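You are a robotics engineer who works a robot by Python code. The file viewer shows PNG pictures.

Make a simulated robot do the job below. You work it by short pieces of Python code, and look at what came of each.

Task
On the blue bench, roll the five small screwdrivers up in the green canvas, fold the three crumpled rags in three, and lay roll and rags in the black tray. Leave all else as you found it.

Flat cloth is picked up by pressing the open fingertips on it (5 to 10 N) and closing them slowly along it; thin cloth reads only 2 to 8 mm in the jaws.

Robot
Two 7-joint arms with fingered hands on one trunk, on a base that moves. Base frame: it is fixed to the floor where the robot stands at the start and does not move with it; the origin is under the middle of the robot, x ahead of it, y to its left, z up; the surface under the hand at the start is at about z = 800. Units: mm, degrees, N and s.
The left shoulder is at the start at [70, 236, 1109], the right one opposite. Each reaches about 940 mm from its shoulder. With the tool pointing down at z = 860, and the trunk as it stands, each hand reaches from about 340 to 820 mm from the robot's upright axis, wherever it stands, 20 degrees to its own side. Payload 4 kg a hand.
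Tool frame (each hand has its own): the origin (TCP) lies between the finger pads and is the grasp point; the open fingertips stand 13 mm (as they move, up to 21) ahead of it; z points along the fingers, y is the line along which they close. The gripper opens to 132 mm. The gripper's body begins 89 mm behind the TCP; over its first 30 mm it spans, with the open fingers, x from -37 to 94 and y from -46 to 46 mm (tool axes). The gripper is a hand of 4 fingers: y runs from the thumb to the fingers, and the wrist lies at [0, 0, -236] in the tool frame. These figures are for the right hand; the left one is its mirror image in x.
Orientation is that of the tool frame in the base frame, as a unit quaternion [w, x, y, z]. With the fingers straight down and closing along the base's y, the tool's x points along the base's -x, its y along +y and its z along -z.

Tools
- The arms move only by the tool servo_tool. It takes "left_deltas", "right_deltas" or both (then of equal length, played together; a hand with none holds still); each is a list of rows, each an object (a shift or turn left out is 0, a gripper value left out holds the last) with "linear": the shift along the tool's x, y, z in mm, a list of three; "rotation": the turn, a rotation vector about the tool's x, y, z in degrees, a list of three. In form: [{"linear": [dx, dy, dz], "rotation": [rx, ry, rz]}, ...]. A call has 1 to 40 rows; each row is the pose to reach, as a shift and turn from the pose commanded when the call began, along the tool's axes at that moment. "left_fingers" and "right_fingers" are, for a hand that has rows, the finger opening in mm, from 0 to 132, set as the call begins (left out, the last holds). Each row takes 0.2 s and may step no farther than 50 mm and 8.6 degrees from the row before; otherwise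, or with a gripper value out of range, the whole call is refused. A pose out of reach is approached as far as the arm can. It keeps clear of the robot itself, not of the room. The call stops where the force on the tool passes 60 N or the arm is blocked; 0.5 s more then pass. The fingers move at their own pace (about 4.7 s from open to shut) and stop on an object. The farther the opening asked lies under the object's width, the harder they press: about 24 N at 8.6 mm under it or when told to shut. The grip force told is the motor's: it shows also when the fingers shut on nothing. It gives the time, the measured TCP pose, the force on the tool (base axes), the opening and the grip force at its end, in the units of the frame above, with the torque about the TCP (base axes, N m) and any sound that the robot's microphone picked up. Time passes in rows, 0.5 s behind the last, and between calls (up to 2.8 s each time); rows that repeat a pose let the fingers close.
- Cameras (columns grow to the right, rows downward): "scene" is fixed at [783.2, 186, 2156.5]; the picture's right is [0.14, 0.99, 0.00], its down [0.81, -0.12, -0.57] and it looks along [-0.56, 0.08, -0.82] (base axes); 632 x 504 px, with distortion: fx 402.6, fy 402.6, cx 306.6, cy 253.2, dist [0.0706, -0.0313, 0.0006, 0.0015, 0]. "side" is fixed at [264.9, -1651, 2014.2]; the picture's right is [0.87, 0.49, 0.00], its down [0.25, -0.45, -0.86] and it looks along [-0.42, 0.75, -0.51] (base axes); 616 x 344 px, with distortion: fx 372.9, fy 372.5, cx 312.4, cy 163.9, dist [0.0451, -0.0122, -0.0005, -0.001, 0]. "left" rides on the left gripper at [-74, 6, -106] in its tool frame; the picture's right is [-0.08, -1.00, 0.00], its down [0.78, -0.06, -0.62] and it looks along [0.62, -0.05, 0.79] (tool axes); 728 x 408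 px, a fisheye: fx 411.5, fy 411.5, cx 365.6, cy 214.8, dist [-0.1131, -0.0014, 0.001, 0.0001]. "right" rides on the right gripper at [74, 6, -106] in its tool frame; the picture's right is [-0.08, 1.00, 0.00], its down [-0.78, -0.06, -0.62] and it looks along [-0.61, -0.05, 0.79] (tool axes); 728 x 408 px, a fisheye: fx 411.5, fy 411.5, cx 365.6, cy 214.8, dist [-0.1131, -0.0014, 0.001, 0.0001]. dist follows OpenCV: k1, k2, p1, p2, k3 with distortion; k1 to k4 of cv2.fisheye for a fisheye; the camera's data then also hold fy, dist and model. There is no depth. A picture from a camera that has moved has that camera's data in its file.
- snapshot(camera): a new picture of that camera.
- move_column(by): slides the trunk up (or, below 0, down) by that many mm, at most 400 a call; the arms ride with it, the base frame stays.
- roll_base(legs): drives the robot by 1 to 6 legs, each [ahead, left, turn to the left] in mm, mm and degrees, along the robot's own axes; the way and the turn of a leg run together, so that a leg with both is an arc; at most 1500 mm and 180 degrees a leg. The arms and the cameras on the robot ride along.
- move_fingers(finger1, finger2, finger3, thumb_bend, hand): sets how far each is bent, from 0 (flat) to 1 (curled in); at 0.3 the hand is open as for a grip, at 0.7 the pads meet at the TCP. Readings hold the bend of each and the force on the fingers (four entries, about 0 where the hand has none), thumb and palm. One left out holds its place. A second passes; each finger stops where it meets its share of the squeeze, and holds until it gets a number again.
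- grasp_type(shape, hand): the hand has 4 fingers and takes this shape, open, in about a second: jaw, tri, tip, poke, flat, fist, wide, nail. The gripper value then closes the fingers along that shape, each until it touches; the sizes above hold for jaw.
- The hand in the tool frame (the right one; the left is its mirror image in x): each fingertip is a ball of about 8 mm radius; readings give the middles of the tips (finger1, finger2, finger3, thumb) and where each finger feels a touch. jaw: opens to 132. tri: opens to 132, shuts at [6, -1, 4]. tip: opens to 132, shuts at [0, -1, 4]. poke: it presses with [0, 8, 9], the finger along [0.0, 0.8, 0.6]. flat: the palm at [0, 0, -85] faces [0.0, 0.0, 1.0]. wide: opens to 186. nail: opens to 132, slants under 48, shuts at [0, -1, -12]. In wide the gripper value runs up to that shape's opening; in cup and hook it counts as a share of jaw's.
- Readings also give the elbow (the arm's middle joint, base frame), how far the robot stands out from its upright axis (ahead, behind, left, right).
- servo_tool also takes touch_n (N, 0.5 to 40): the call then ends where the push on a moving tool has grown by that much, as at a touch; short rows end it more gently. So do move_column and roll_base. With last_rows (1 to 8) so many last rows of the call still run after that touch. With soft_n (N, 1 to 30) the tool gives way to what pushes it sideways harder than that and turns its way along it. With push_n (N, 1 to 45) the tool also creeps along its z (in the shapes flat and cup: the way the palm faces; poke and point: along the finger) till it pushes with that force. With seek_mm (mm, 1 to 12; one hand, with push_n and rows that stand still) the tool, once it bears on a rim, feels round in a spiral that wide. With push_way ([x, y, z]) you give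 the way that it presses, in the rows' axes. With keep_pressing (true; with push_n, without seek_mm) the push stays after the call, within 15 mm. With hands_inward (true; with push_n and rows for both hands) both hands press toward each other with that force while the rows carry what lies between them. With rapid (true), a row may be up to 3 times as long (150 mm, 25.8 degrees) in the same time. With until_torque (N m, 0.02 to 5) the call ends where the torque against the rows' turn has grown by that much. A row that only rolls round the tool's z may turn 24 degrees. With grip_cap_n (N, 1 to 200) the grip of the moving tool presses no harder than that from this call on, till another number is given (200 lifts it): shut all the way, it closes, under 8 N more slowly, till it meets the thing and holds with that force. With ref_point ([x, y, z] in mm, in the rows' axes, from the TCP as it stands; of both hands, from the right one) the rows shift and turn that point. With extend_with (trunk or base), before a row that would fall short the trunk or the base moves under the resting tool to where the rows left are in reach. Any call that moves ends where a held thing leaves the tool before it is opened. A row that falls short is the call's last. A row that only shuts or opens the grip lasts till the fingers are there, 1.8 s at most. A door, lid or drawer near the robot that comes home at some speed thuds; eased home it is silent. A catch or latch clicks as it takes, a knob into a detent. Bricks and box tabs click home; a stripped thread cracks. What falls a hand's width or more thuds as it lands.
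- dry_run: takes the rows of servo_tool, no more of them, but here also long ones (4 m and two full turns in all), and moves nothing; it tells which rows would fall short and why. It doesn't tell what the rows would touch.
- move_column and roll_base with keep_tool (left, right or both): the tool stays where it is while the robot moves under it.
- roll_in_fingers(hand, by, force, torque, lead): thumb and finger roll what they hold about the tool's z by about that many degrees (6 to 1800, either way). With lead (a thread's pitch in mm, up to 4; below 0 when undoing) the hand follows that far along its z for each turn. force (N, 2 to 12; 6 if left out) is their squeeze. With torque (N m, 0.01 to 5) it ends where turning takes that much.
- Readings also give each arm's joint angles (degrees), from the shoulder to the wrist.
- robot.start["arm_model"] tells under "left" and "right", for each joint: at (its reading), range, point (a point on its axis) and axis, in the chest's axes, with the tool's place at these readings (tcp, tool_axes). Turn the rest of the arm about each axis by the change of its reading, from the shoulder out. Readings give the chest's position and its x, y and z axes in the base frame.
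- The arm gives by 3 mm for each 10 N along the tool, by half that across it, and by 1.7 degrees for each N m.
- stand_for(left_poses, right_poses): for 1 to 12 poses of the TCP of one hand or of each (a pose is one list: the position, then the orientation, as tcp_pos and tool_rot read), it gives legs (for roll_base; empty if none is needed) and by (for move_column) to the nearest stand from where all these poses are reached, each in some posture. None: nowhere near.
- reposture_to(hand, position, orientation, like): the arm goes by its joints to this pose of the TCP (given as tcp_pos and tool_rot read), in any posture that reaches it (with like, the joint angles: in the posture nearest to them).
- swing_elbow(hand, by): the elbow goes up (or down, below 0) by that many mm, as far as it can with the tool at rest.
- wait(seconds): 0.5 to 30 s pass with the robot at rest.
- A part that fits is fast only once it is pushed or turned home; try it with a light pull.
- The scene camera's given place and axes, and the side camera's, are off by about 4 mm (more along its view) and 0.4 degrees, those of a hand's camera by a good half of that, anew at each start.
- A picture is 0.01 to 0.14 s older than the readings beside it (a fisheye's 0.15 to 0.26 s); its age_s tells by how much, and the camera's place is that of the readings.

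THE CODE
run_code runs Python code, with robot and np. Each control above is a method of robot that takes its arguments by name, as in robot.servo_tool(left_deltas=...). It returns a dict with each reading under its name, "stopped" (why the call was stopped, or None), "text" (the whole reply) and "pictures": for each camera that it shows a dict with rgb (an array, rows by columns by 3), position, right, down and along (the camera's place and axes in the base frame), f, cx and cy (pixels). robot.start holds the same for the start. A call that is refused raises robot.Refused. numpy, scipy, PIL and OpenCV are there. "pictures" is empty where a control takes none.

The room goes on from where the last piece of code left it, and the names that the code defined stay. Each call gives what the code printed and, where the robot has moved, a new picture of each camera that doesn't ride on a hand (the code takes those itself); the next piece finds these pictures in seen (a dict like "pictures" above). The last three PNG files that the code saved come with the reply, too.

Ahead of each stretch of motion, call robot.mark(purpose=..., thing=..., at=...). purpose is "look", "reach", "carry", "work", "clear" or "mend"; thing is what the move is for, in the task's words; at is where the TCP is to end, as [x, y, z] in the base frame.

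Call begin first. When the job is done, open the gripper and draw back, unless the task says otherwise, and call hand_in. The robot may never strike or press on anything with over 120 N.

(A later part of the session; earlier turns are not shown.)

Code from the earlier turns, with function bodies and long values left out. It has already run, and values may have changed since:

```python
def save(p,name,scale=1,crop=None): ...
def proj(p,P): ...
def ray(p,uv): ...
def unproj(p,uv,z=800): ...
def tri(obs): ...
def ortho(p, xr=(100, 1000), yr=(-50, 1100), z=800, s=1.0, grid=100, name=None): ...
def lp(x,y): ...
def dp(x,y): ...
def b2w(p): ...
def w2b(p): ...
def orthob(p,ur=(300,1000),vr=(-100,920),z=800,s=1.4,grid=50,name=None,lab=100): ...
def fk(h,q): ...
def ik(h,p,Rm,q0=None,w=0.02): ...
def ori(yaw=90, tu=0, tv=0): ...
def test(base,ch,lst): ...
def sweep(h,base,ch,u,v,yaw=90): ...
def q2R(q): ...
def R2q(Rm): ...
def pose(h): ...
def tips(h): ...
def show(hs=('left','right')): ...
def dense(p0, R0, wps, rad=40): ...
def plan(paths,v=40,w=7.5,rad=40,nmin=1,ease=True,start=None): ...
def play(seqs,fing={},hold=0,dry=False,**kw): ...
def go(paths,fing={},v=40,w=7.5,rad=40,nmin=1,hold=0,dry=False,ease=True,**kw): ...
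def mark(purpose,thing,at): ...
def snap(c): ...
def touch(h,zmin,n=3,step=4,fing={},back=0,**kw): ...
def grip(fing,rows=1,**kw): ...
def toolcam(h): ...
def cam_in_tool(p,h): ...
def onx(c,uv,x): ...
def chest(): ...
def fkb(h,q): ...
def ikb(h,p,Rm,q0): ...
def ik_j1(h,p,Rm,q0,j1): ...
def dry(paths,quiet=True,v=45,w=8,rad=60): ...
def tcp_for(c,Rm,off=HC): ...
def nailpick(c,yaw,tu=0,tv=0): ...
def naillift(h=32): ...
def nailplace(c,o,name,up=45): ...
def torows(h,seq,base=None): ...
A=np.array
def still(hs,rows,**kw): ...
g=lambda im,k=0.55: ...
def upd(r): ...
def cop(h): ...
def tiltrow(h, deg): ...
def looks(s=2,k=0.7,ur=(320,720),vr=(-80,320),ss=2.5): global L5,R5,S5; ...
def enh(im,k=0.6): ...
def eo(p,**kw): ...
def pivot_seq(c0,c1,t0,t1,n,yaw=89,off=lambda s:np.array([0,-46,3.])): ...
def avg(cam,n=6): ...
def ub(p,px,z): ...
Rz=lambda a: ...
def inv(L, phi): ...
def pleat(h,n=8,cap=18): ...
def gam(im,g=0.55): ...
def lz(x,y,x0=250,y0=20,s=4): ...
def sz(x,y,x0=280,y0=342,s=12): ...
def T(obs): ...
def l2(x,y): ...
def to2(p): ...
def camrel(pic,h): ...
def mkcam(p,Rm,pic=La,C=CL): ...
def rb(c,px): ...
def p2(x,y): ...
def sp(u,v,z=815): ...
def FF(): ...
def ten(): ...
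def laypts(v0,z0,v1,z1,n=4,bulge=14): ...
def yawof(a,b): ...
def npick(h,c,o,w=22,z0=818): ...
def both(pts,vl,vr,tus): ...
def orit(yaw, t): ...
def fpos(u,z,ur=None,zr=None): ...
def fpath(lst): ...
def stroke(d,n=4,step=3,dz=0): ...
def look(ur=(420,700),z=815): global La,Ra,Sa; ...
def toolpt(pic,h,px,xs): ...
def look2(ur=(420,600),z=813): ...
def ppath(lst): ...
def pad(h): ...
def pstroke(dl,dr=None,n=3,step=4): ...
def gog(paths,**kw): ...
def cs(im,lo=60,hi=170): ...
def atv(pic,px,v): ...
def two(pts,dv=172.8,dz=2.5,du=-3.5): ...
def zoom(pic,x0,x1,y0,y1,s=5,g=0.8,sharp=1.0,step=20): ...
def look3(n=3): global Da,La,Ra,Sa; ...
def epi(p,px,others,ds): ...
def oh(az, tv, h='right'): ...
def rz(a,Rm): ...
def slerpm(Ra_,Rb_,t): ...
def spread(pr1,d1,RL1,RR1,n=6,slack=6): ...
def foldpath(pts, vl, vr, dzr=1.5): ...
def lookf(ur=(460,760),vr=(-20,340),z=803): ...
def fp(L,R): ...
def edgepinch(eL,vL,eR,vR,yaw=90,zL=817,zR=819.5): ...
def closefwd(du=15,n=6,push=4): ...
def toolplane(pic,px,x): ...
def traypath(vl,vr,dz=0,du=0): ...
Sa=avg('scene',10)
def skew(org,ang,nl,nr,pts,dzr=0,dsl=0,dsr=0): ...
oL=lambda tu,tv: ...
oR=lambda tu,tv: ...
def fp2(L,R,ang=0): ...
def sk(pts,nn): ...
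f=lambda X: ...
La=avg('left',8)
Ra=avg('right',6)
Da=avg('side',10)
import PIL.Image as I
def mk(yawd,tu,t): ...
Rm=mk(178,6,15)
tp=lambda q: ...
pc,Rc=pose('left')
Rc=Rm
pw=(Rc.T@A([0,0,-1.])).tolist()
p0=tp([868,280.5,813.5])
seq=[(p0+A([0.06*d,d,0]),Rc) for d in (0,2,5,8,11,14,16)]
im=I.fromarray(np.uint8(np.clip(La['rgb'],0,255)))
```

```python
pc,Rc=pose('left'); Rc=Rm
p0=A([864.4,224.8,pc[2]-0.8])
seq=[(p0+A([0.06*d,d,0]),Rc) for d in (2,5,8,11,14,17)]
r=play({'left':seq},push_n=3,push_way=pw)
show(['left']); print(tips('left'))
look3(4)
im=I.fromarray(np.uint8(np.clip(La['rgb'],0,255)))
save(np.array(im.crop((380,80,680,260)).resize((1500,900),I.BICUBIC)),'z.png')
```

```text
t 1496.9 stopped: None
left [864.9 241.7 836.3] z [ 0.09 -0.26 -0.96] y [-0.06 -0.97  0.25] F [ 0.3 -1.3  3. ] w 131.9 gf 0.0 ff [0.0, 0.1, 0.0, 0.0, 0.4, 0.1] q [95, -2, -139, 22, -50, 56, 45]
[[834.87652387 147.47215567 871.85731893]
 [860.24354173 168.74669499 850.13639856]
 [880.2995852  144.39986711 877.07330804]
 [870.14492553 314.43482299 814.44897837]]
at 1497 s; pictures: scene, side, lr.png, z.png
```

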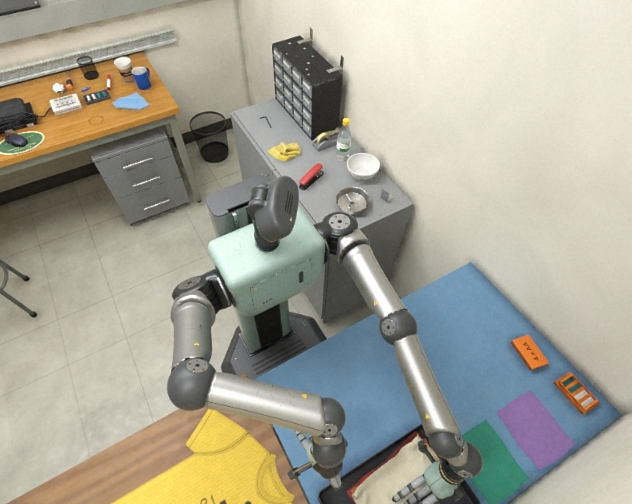

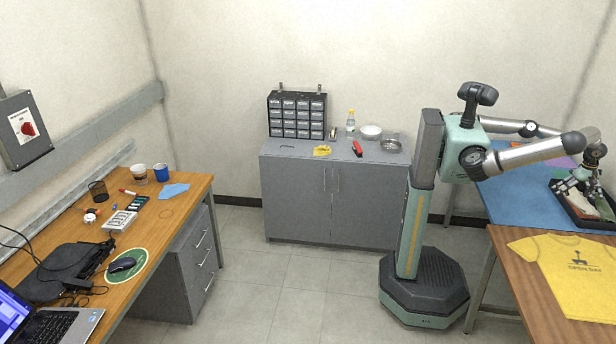

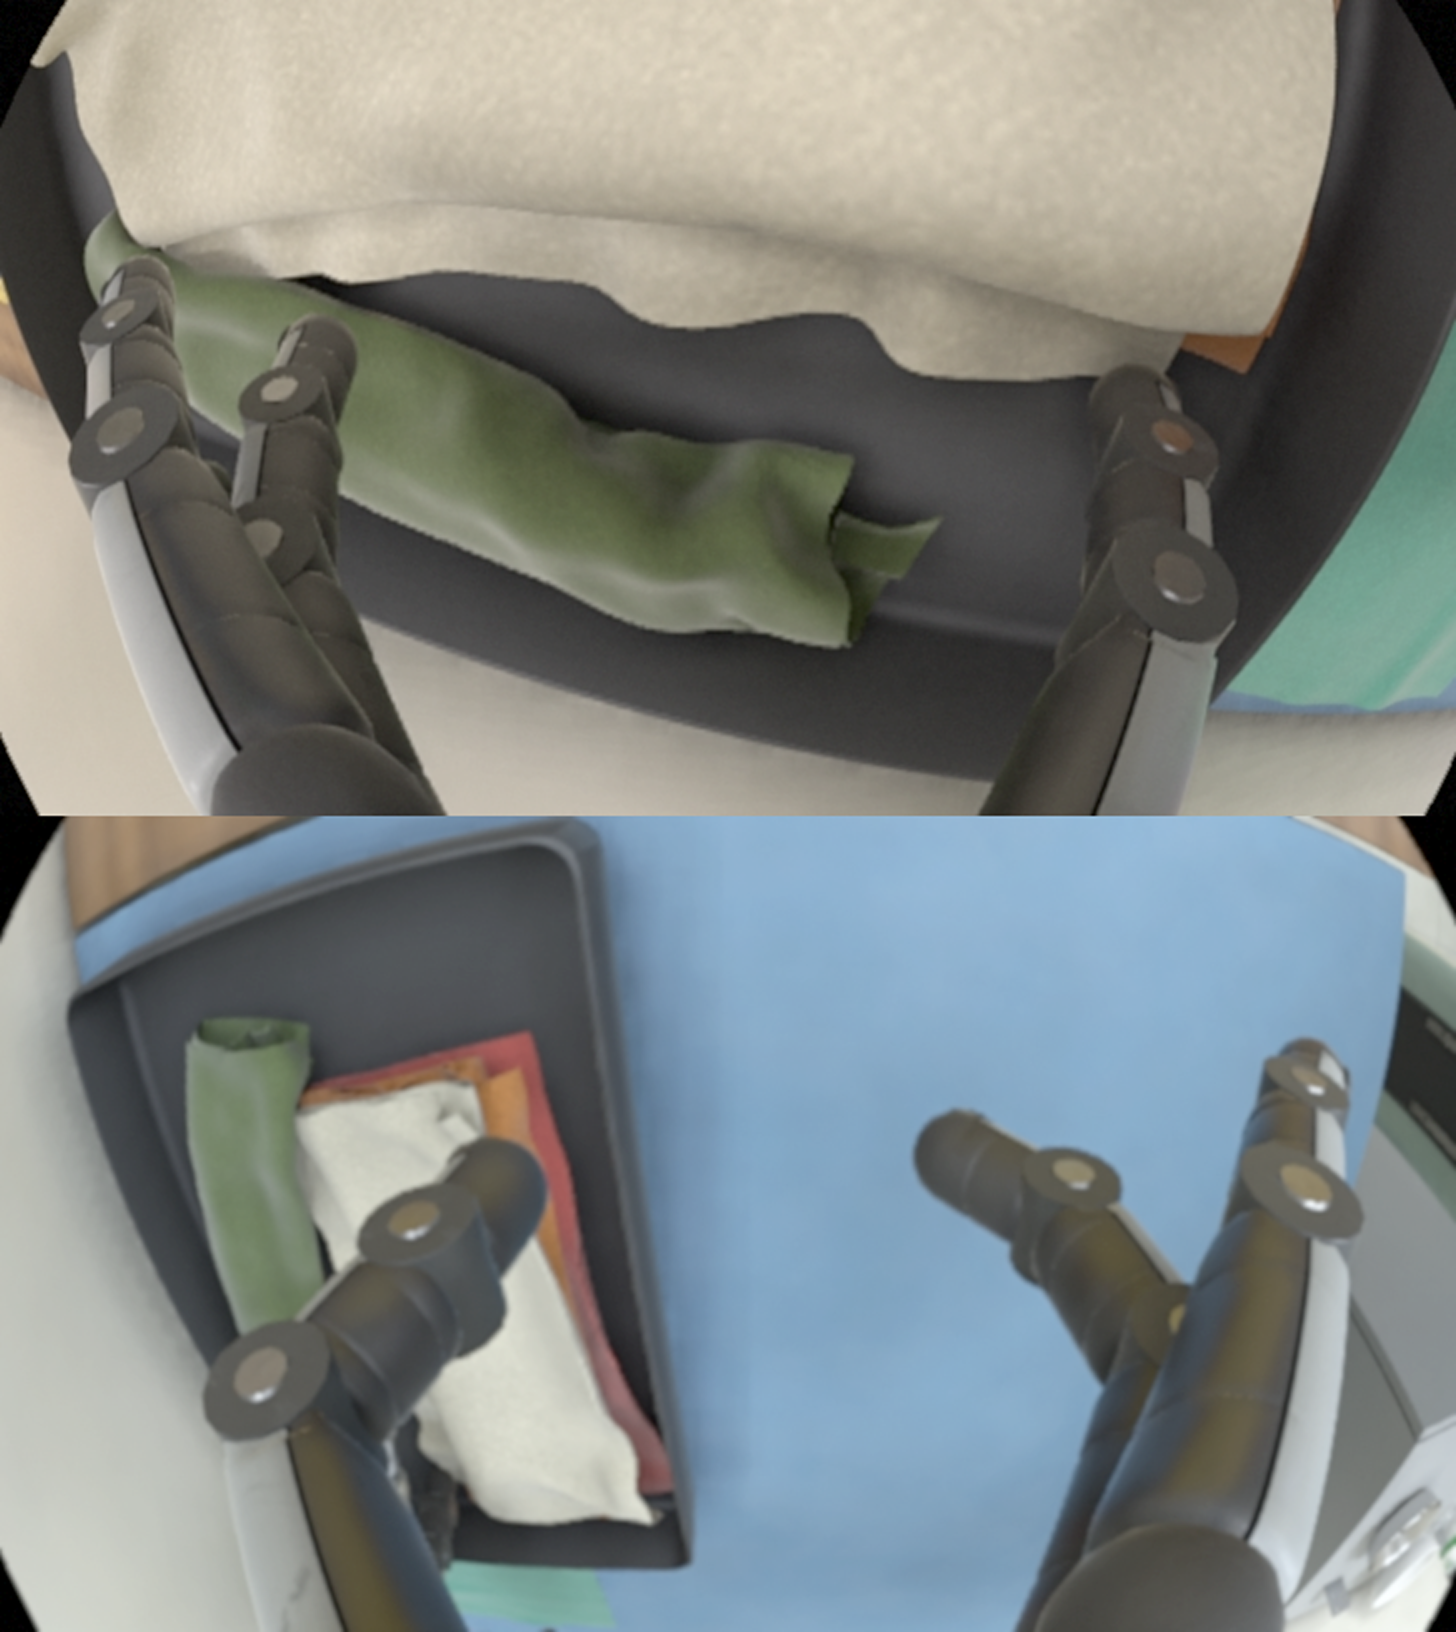

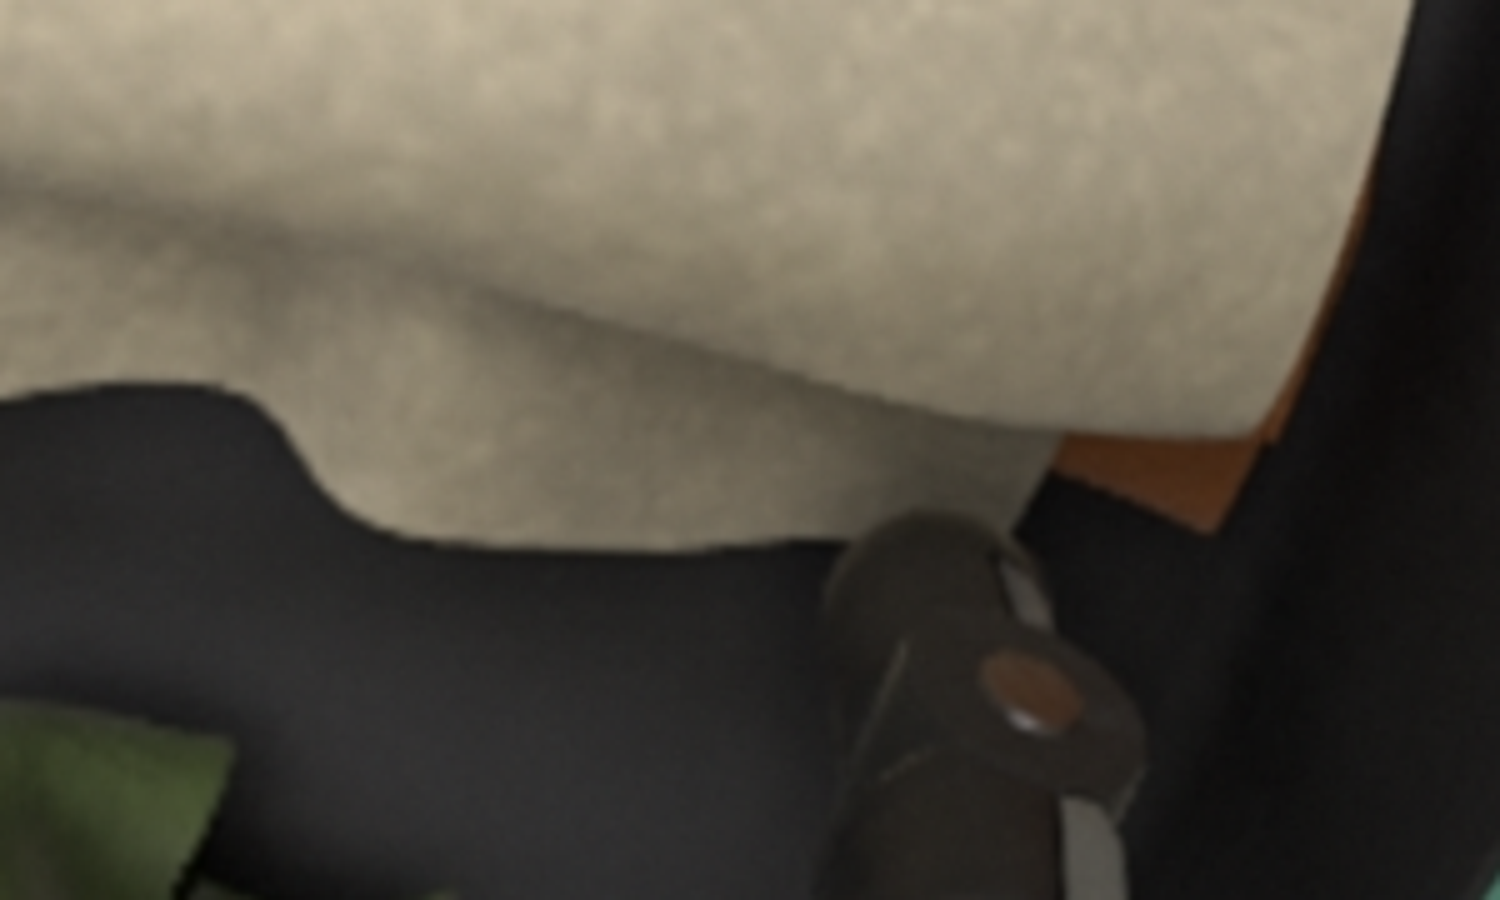

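```python
pc,Rc=pose('left'); Rc=Rm
p0=A([865.3,241.8,pc[2]-0.8])
seq=[(p0+A([0.06*d,d,0]),Rc) for d in (2,4,6)]
r=play({'left':seq},push_n=3,push_way=pw)
show(['left']); print(tips('left')[3])
pc,_=pose('left')
mark('clear','cream rag',pc+A([-10,-5,90]))
gog({'left':[(pc+A([1,0,25]),Rm),(pc+A([-10,-5,90]),Rm)]},v=22,w=5,rad=15,hold=1)
show(['left'])
look3(4)
```

```text
t 1497.9 stopped: None
left [865.7 248.6 836.3] z [ 0.09 -0.26 -0.96] y [-0.06 -0.97  0.25] F [ 0.4 -1.1  2.9] w 131.5 gf 0.1 ff [0.0, 0.1, 0.0, 0.0, 0.4, 0.0] q [95, -2, -140, 22, -50, 56, 44]
[869.91891345 320.04814999 813.66244768]
t 1499.6 stopped: None
left [855.2 243.9 925.5] z [ 0.09 -0.27 -0.96] y [-0.06 -0.96  0.26] F [-0.1 -0.4  0. ] w 131.9 gf 0.1 ff [0.0, 0.0, 0.0, 0.0, 0.0, 0.1] q [105, 1, -135, 30, -59, 56, 41]
at 1500 s; pictures: scene, side, lr.png
```

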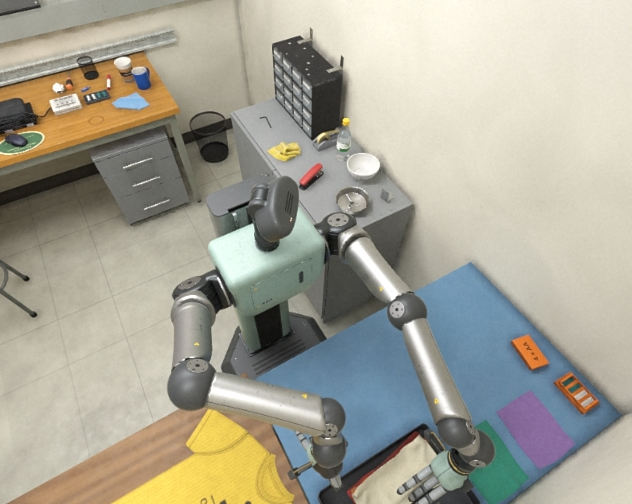

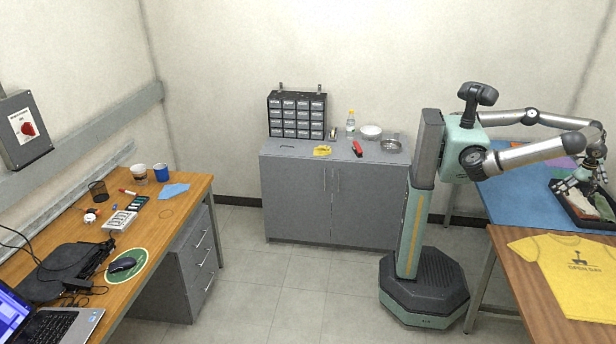

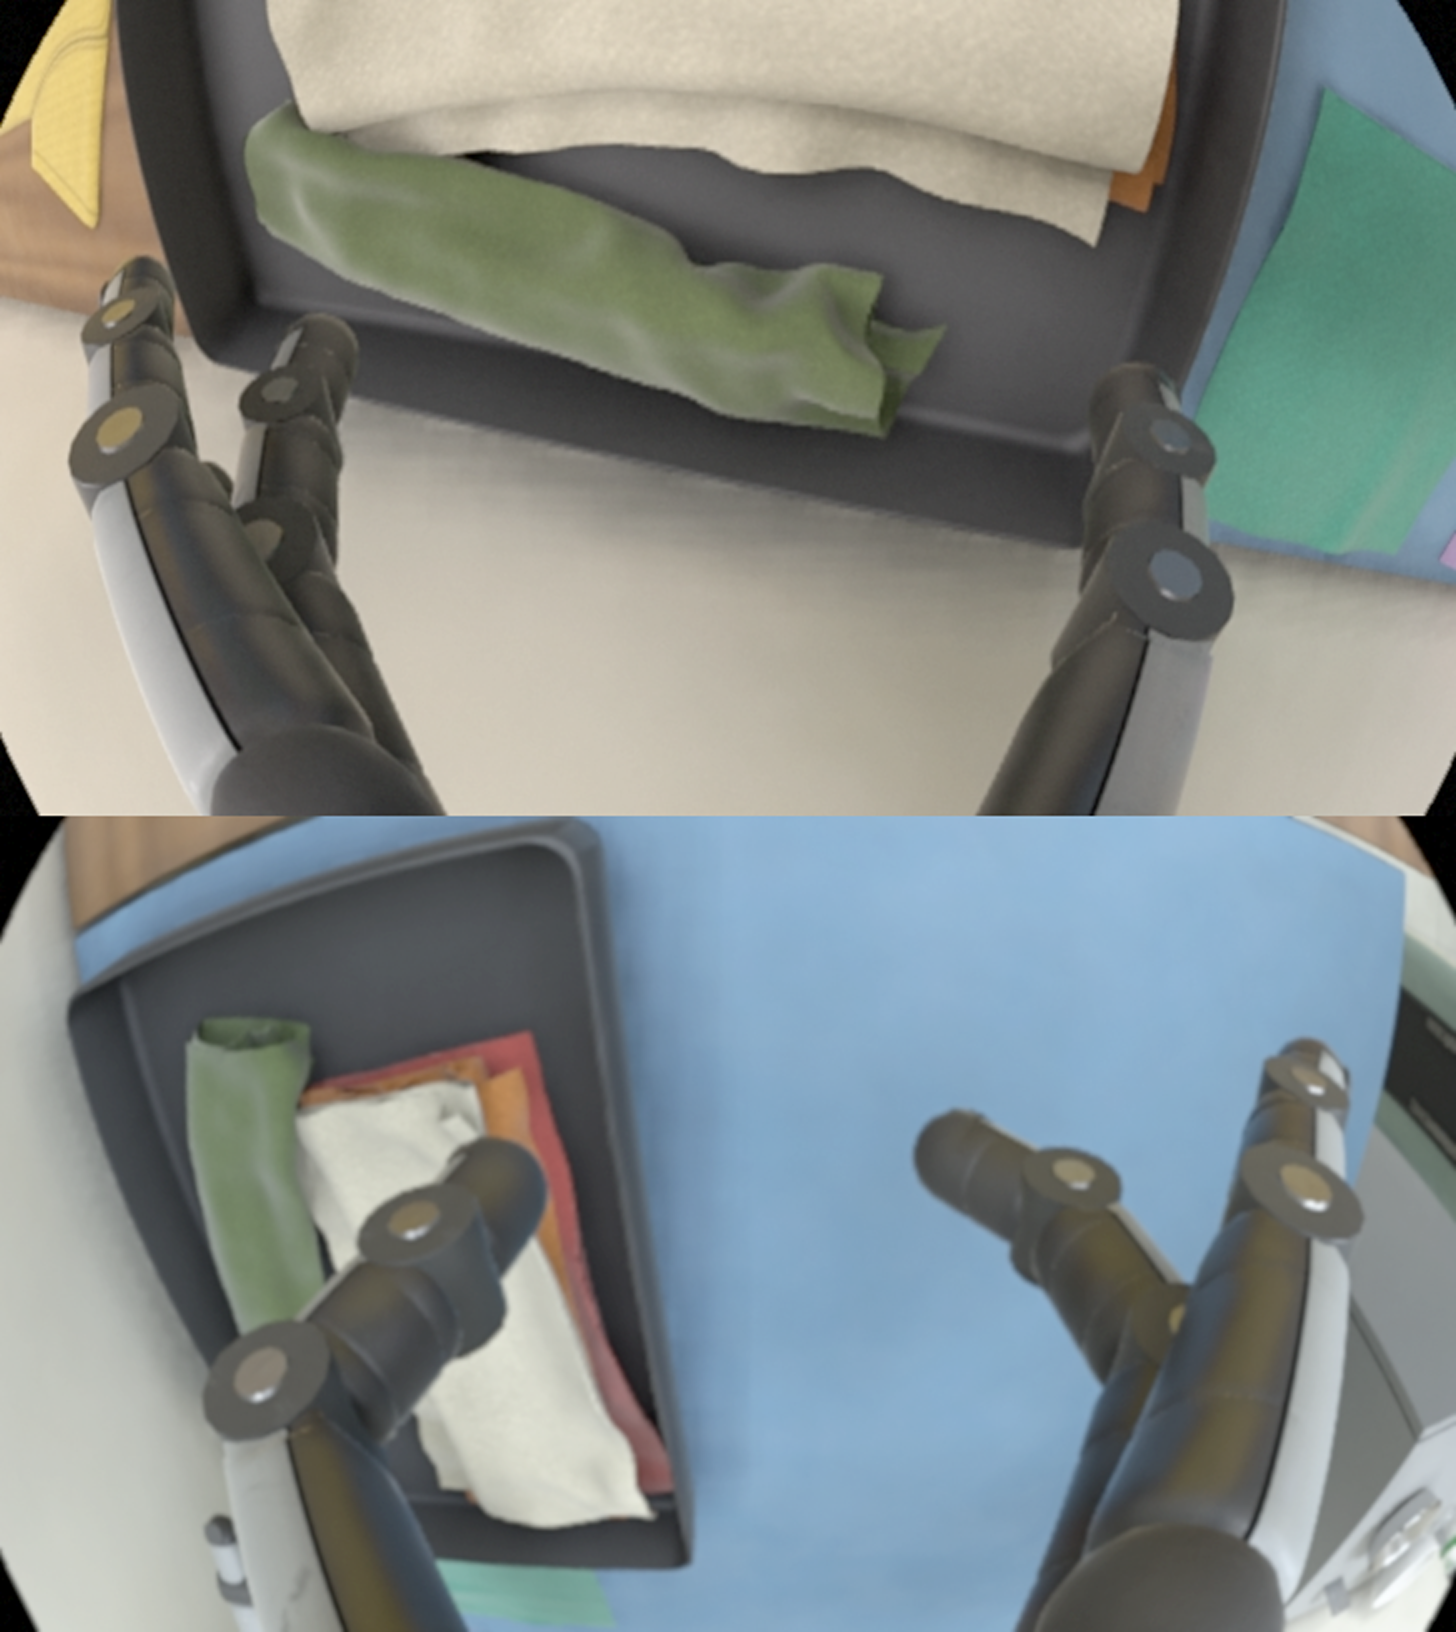

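```python
RL=ori(150,0,0); RR=ori(70,0,0)
paths={'left':[(A([830,255,960.]),mk(174,5,10)),(A([620,330,1000.]),RL)],'right':[(A([660,5,985.]),ori(88,0,0)),(A([560,-40,1000.]),RR)]}
print(dry(paths))
mark('clear','black tray with roll and rags',[620,330,1000])
gog(paths,fing={'right':132},v=32,w=6,rad=40,hold=2)
show(['left','right'])
look3(4)
save(eo(Sa,ur=(680,1020),vr=(-80,400),z=830,s=3,grid=50),'eo.png')
im=I.fromarray(np.uint8(np.clip(Da['rgb'],0,255)))
save(np.array(im.crop((466,120,616,250)).resize((1200,1040),I.BICUBIC)),'z.png')
```

```text
(6, 'every row is in reach')
t 1502.7 stopped: None
left [618.9 329.1 999.3] z [ 0.01  0.   -1.  ] y [-0.5  -0.87 -0.  ] F [-0.4 -0.4  0.4] w 131.9 gf 0.0 ff [0.0, 0.1, 0.0, 0.0, 0.0, 0.0] q [134, 32, -124, 104, -74, 33, 36]
right [559.7 -39.5 999.9] z [ 0.  0. -1.] y [-0.94  0.34 -0.  ] F [ 0.8 -0.3  0.9] w 131.9 gf 0.1 ff [0.0, 0.0, 0.1, 0.0, 0.1, 0.0] q [137, 34, -120, 117, -71, 33, 8]
at 1503 s; pictures: scene, side, lr.png, eo.png, z.png
```

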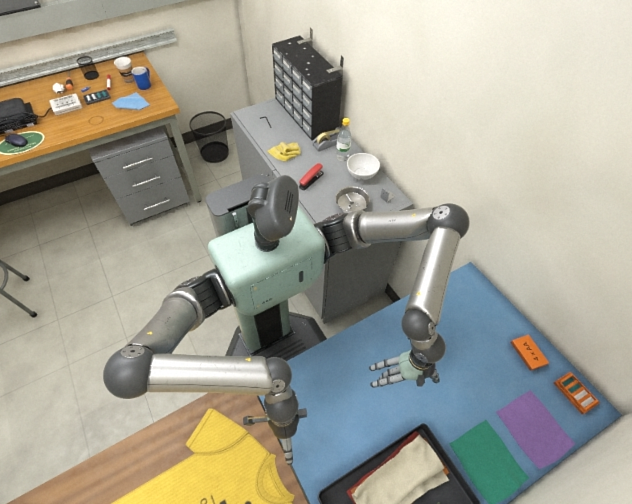

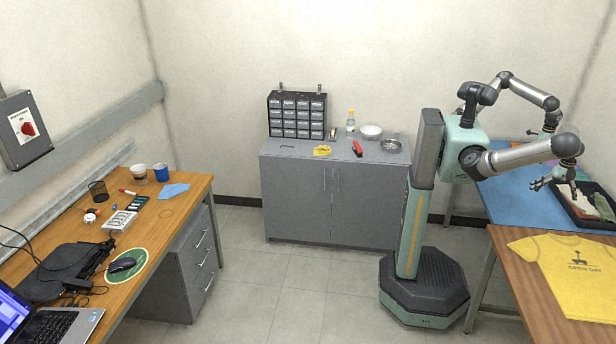

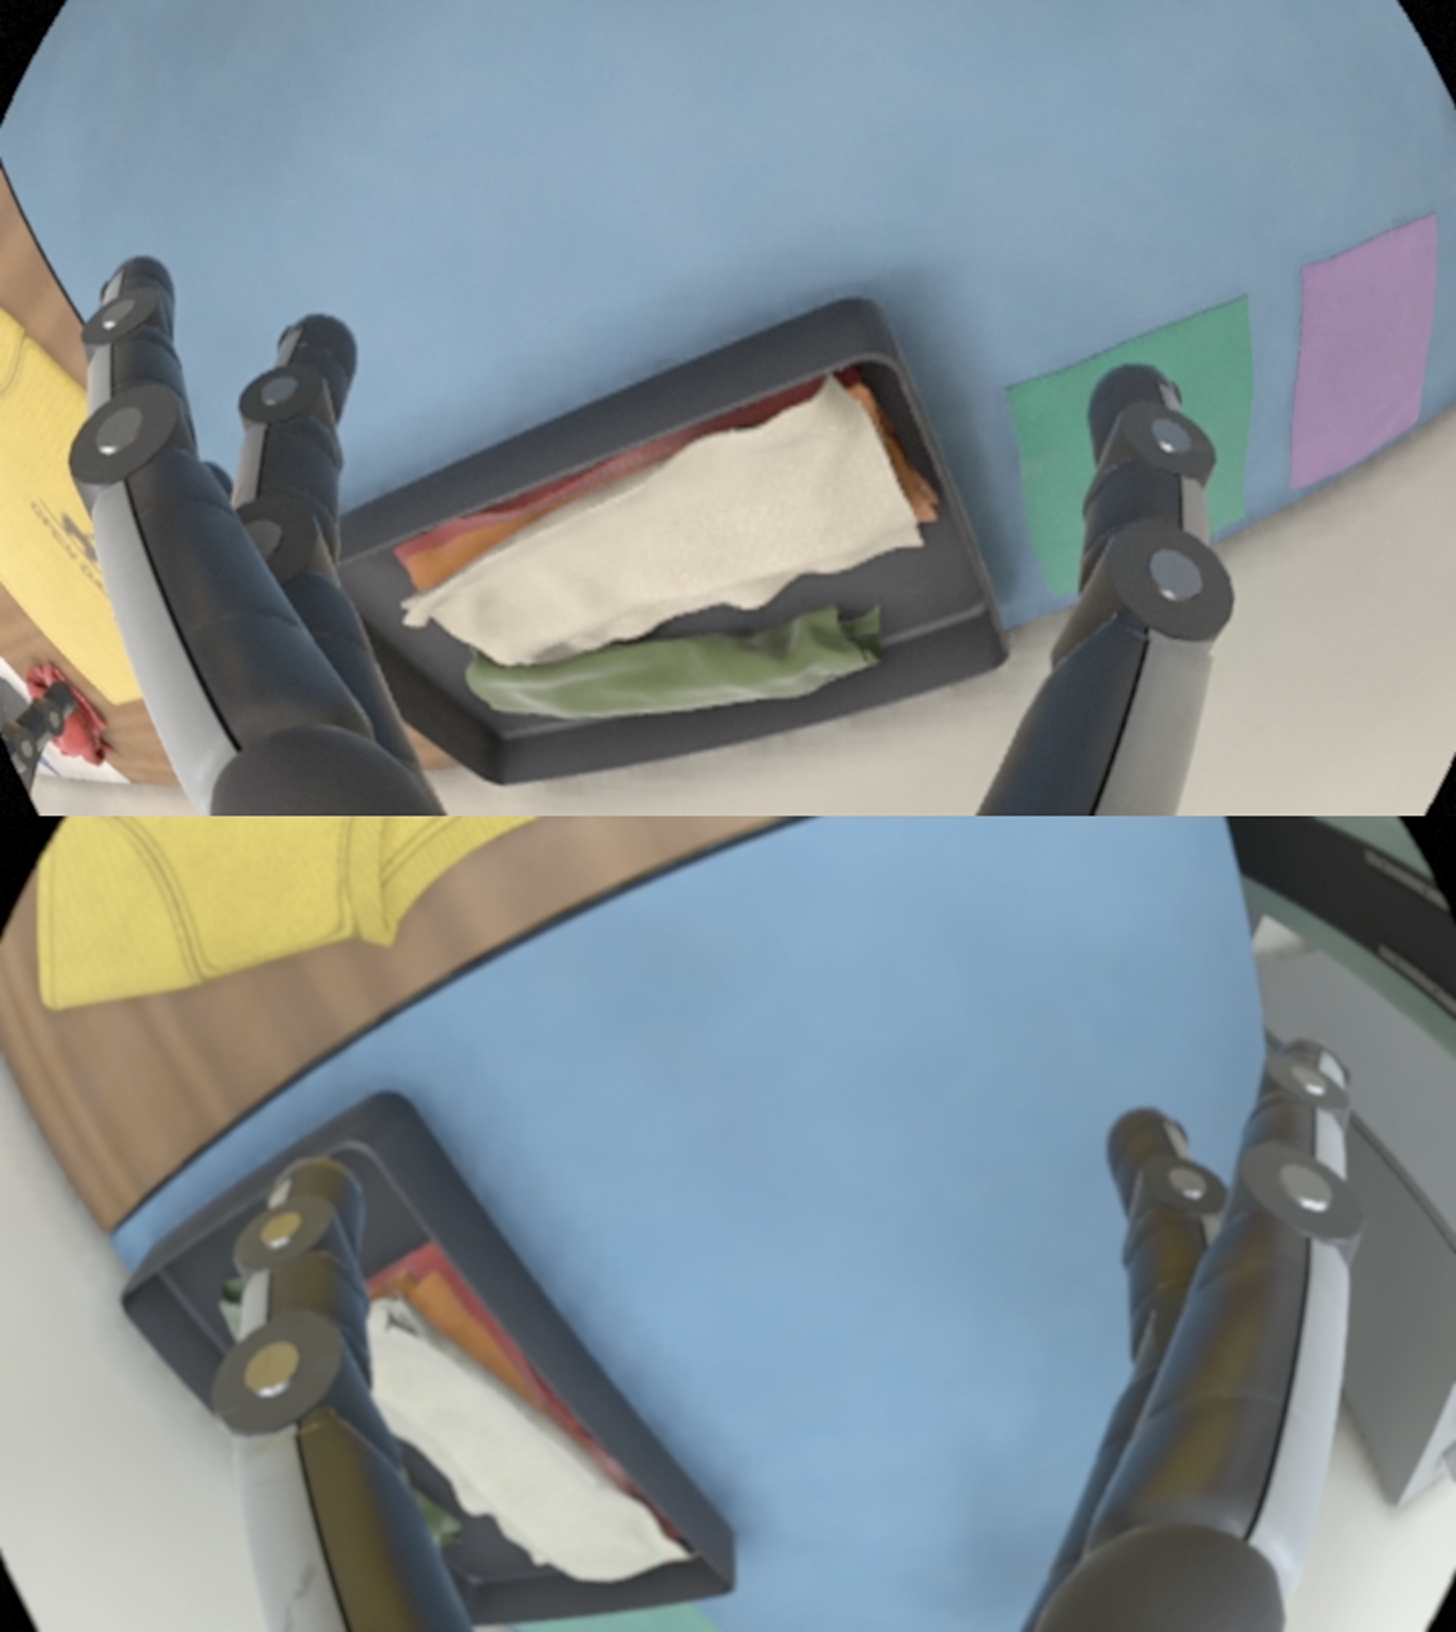

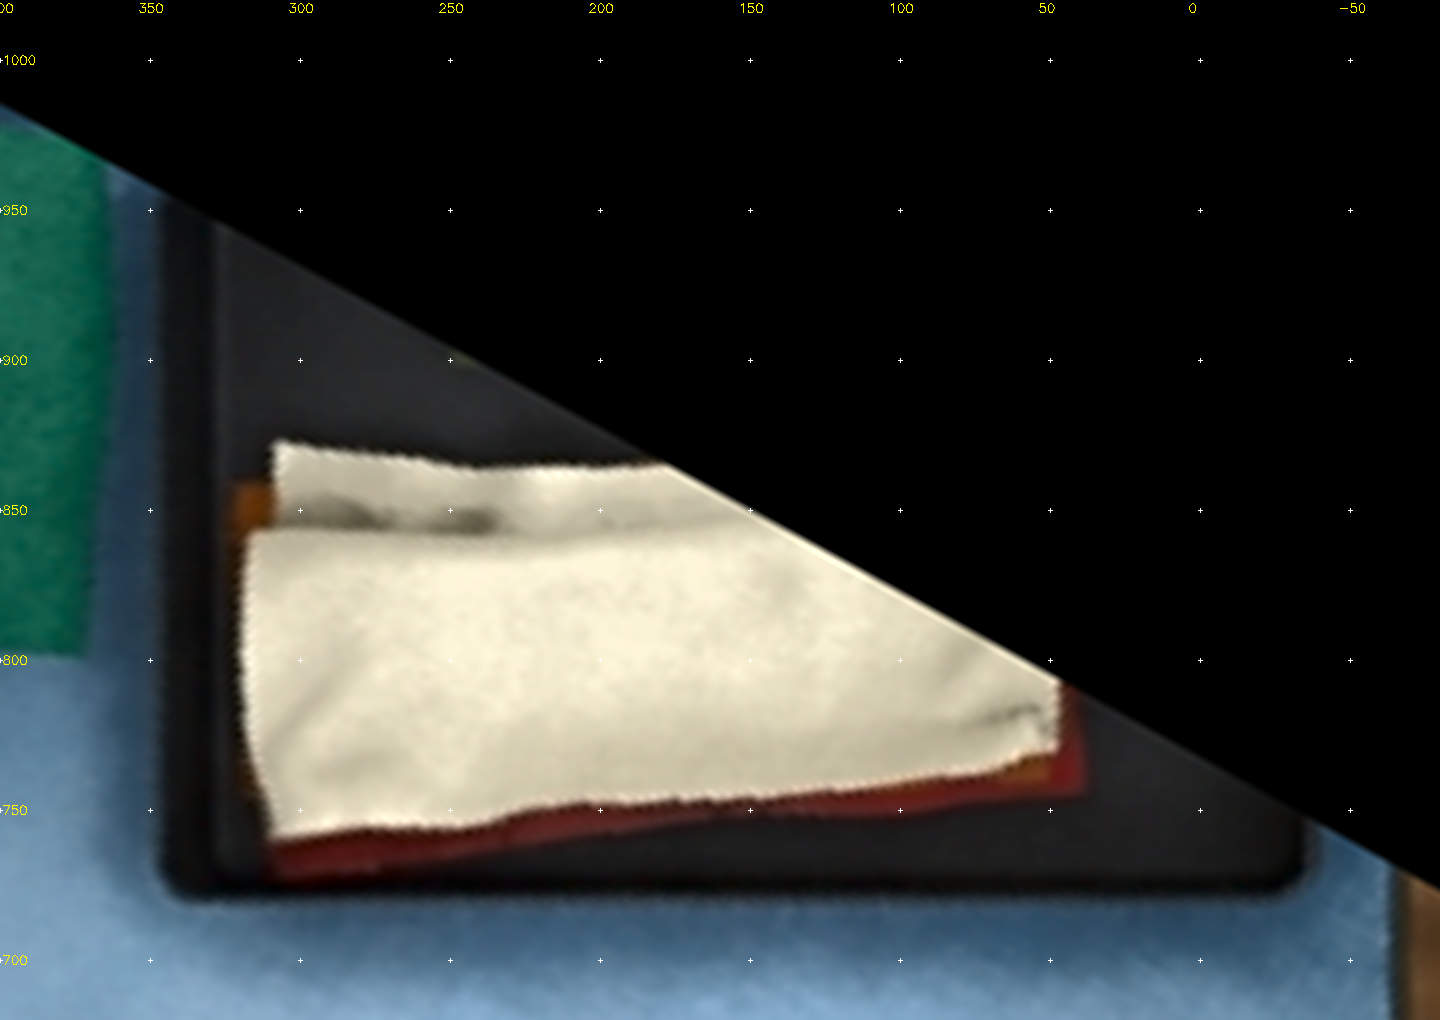

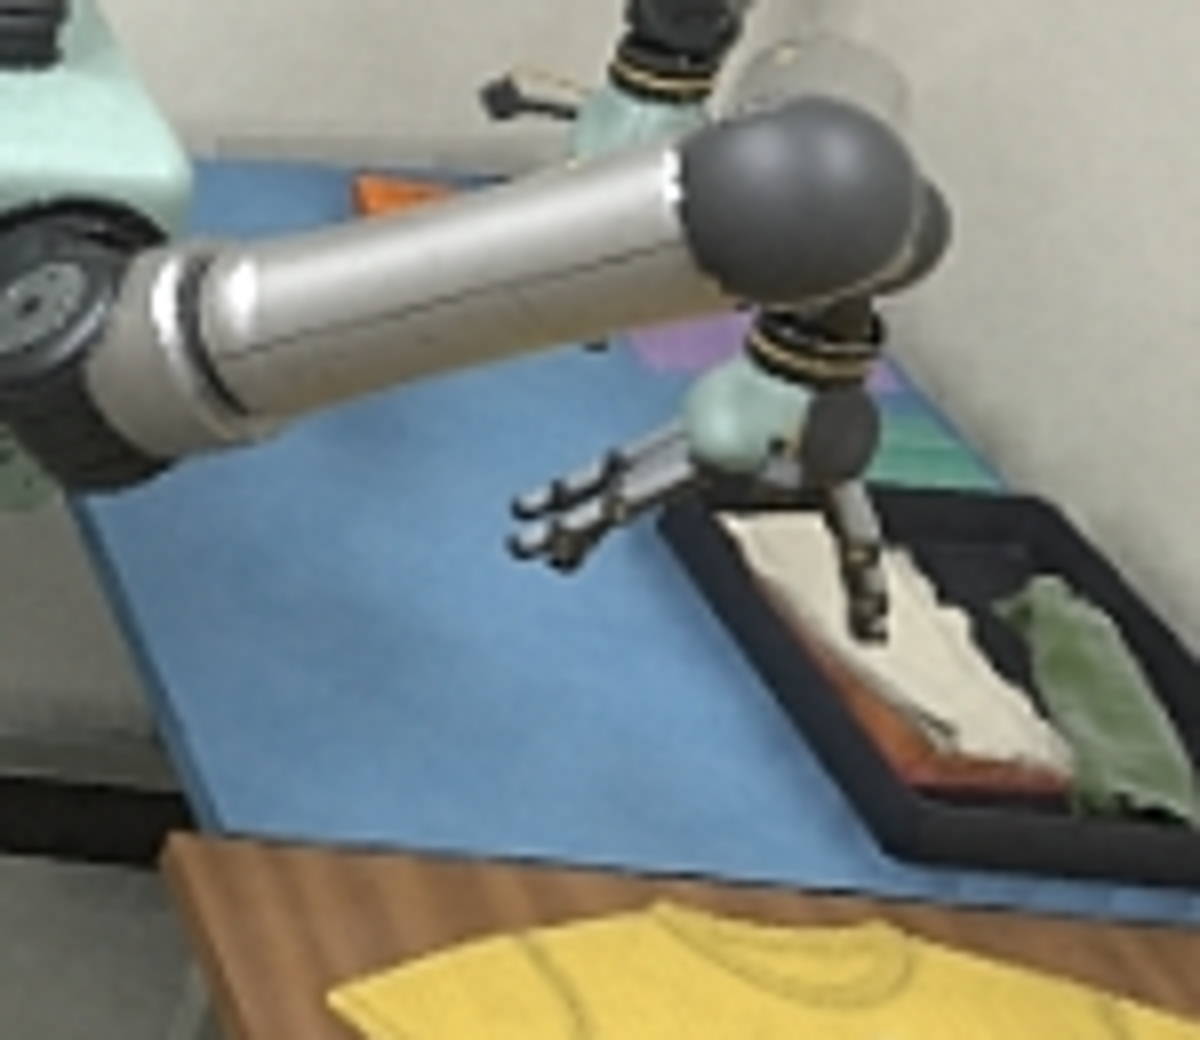

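```python
imL=I.fromarray(np.uint8(np.clip(La['rgb'],0,255))); imR=I.fromarray(np.uint8(np.clip(Ra['rgb'],0,255)))
a=np.array(imL.crop((170,160,510,400)).resize((1360,960),I.BICUBIC))
save(a,'z.png')
b=np.array(imR.crop((150,190,380,408)).resize((1150,1090),I.BICUBIC)); save(b,'z2.png')
s0=robot.start['pictures']['scene']['rgb']
c=np.hstack([np.uint8(s0),np.uint8(np.clip(Sa['rgb'],0,255))])
save(np.array(I.fromarray(c).resize((1580,630),I.BICUBIC)),'cmp.png')
```

```text
at 1503 s; pictures: z.png, z2.png, cmp.png
```

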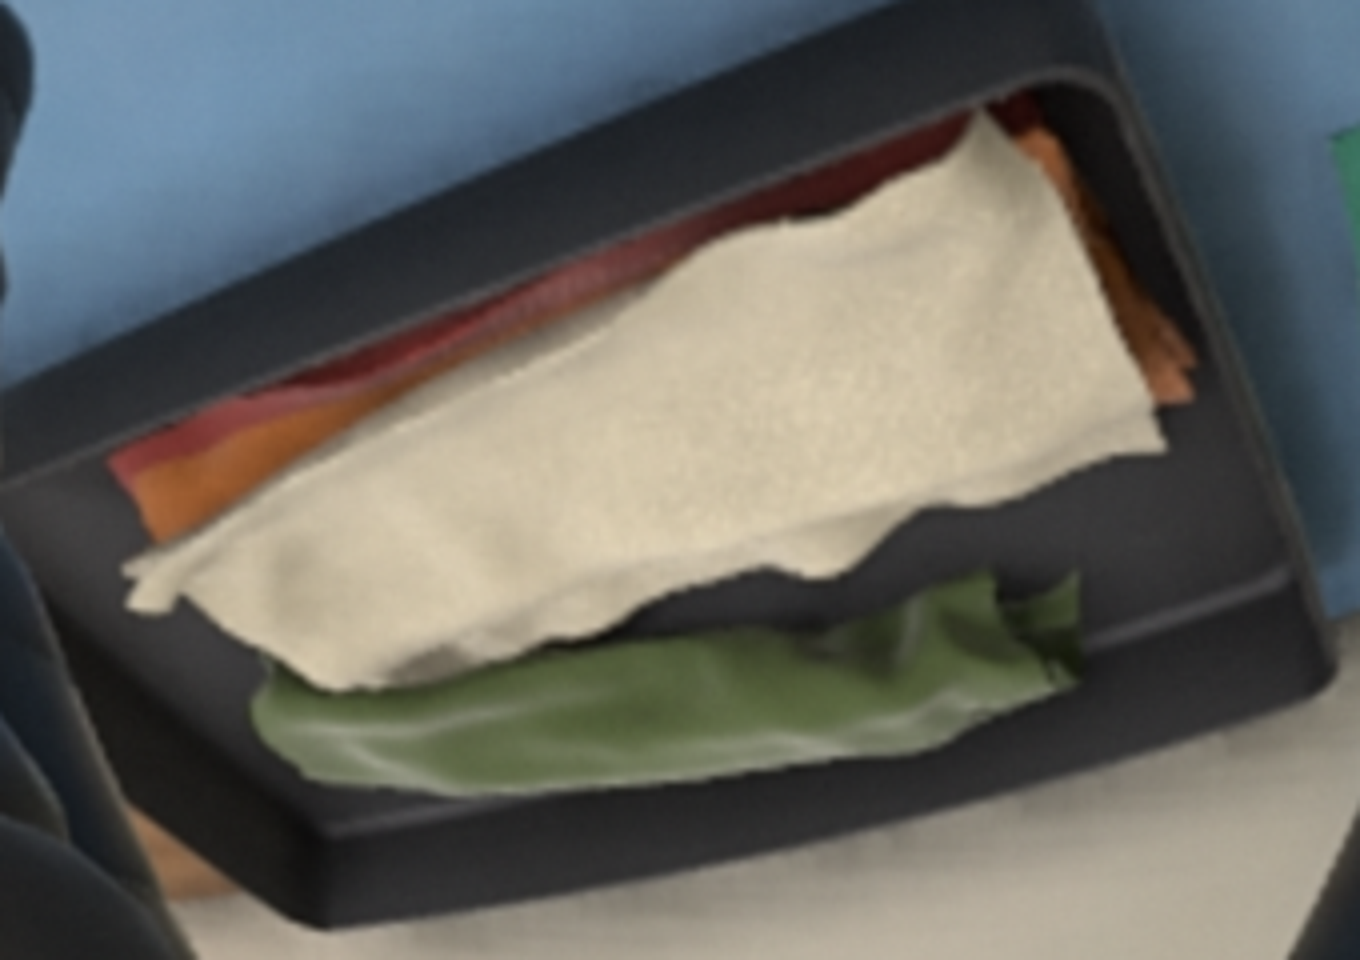

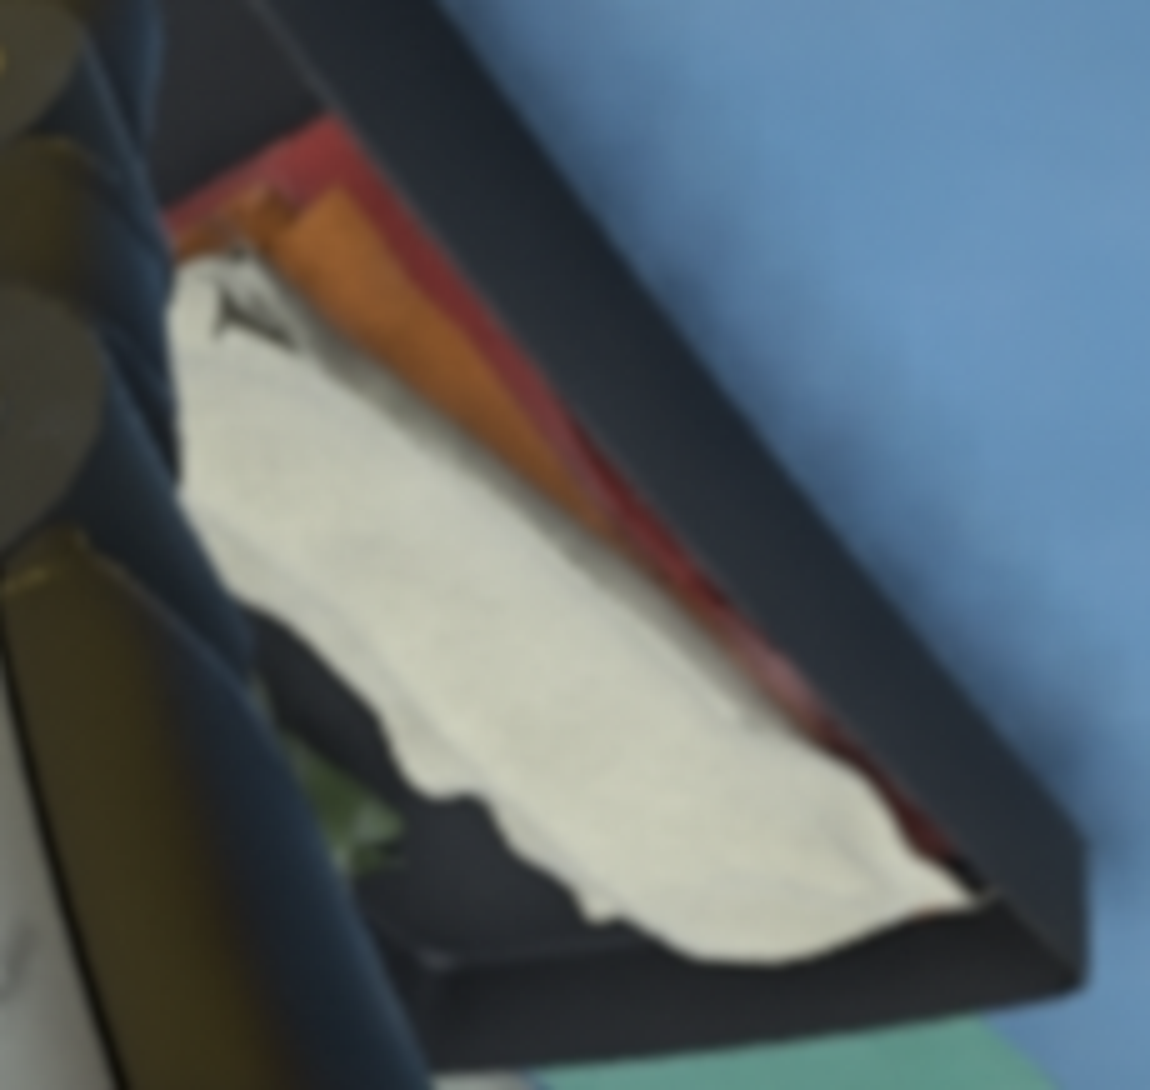

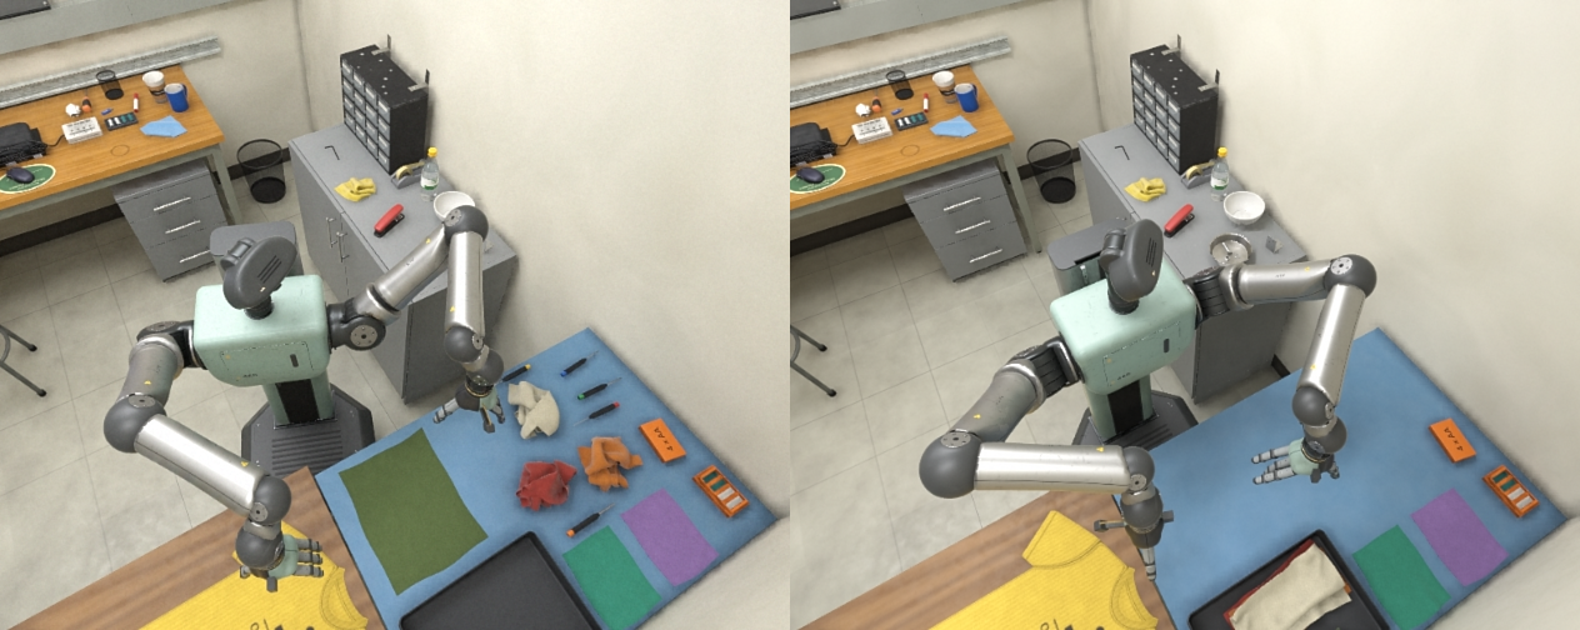

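```python
l=lambda x,y:(170+x/4,160+y/4); r_=lambda x,y:(150+x/5,190+y/5)
print('tip',T([(La,l(127,605)),(Ra,r_(218,335))]))
print('tip2',T([(La,l(124,572)),(Ra,r_(240,255))]))
print('or corner',T([(La,l(135,478)),(Ra,r_(340,187))]))
print('cream NL corner',T([(La,l(980,110)),(Ra,r_(975,900))]))
print('cream FL bottom corner',T([(La,l(1165,447)),(Ra,r_(592,920))]))
print('wave',T([(La,l(820,577)),(Ra,r_(430,797))]))
print('far right fold',T([(La,l(330,690)),(Ra,r_(180,490))]))
```

```text
tip (array([778. ,  53.8, 851.7]), ([array([0.3, 0.9]), array([ 0.7, -0.7])],))
tip2 (array([775.7,  48.8, 837.3]), ([array([-0.3, -0.9]), array([-0.9,  0.8])],))
or corner (array([763.4,  56.7, 814.2]), ([array([-0.3, -0.9]), array([-0.8,  0.7])],))
cream NL corner (array([746.2, 315.2, 829.9]), ([array([1.7, 5.2]), array([ 2.6, -2. ])],))
cream FL bottom corner (array([879.9, 318.7, 811.9]), ([array([0.7, 2.4]), array([ 1.1, -1.2])],))
wave (array([863.7, 223.6, 830.5]), ([array([0.4, 1.2]), array([ 0.7, -0.7])],))
far right fold (array([826.9,  88.9, 850.2]), ([array([-0.7, -2.5]), array([-1.8,  1.9])],))
at 1503 s; pictures: none, as the robot has not moved
```

Request:
hand_in()

```text
Handed in.
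```

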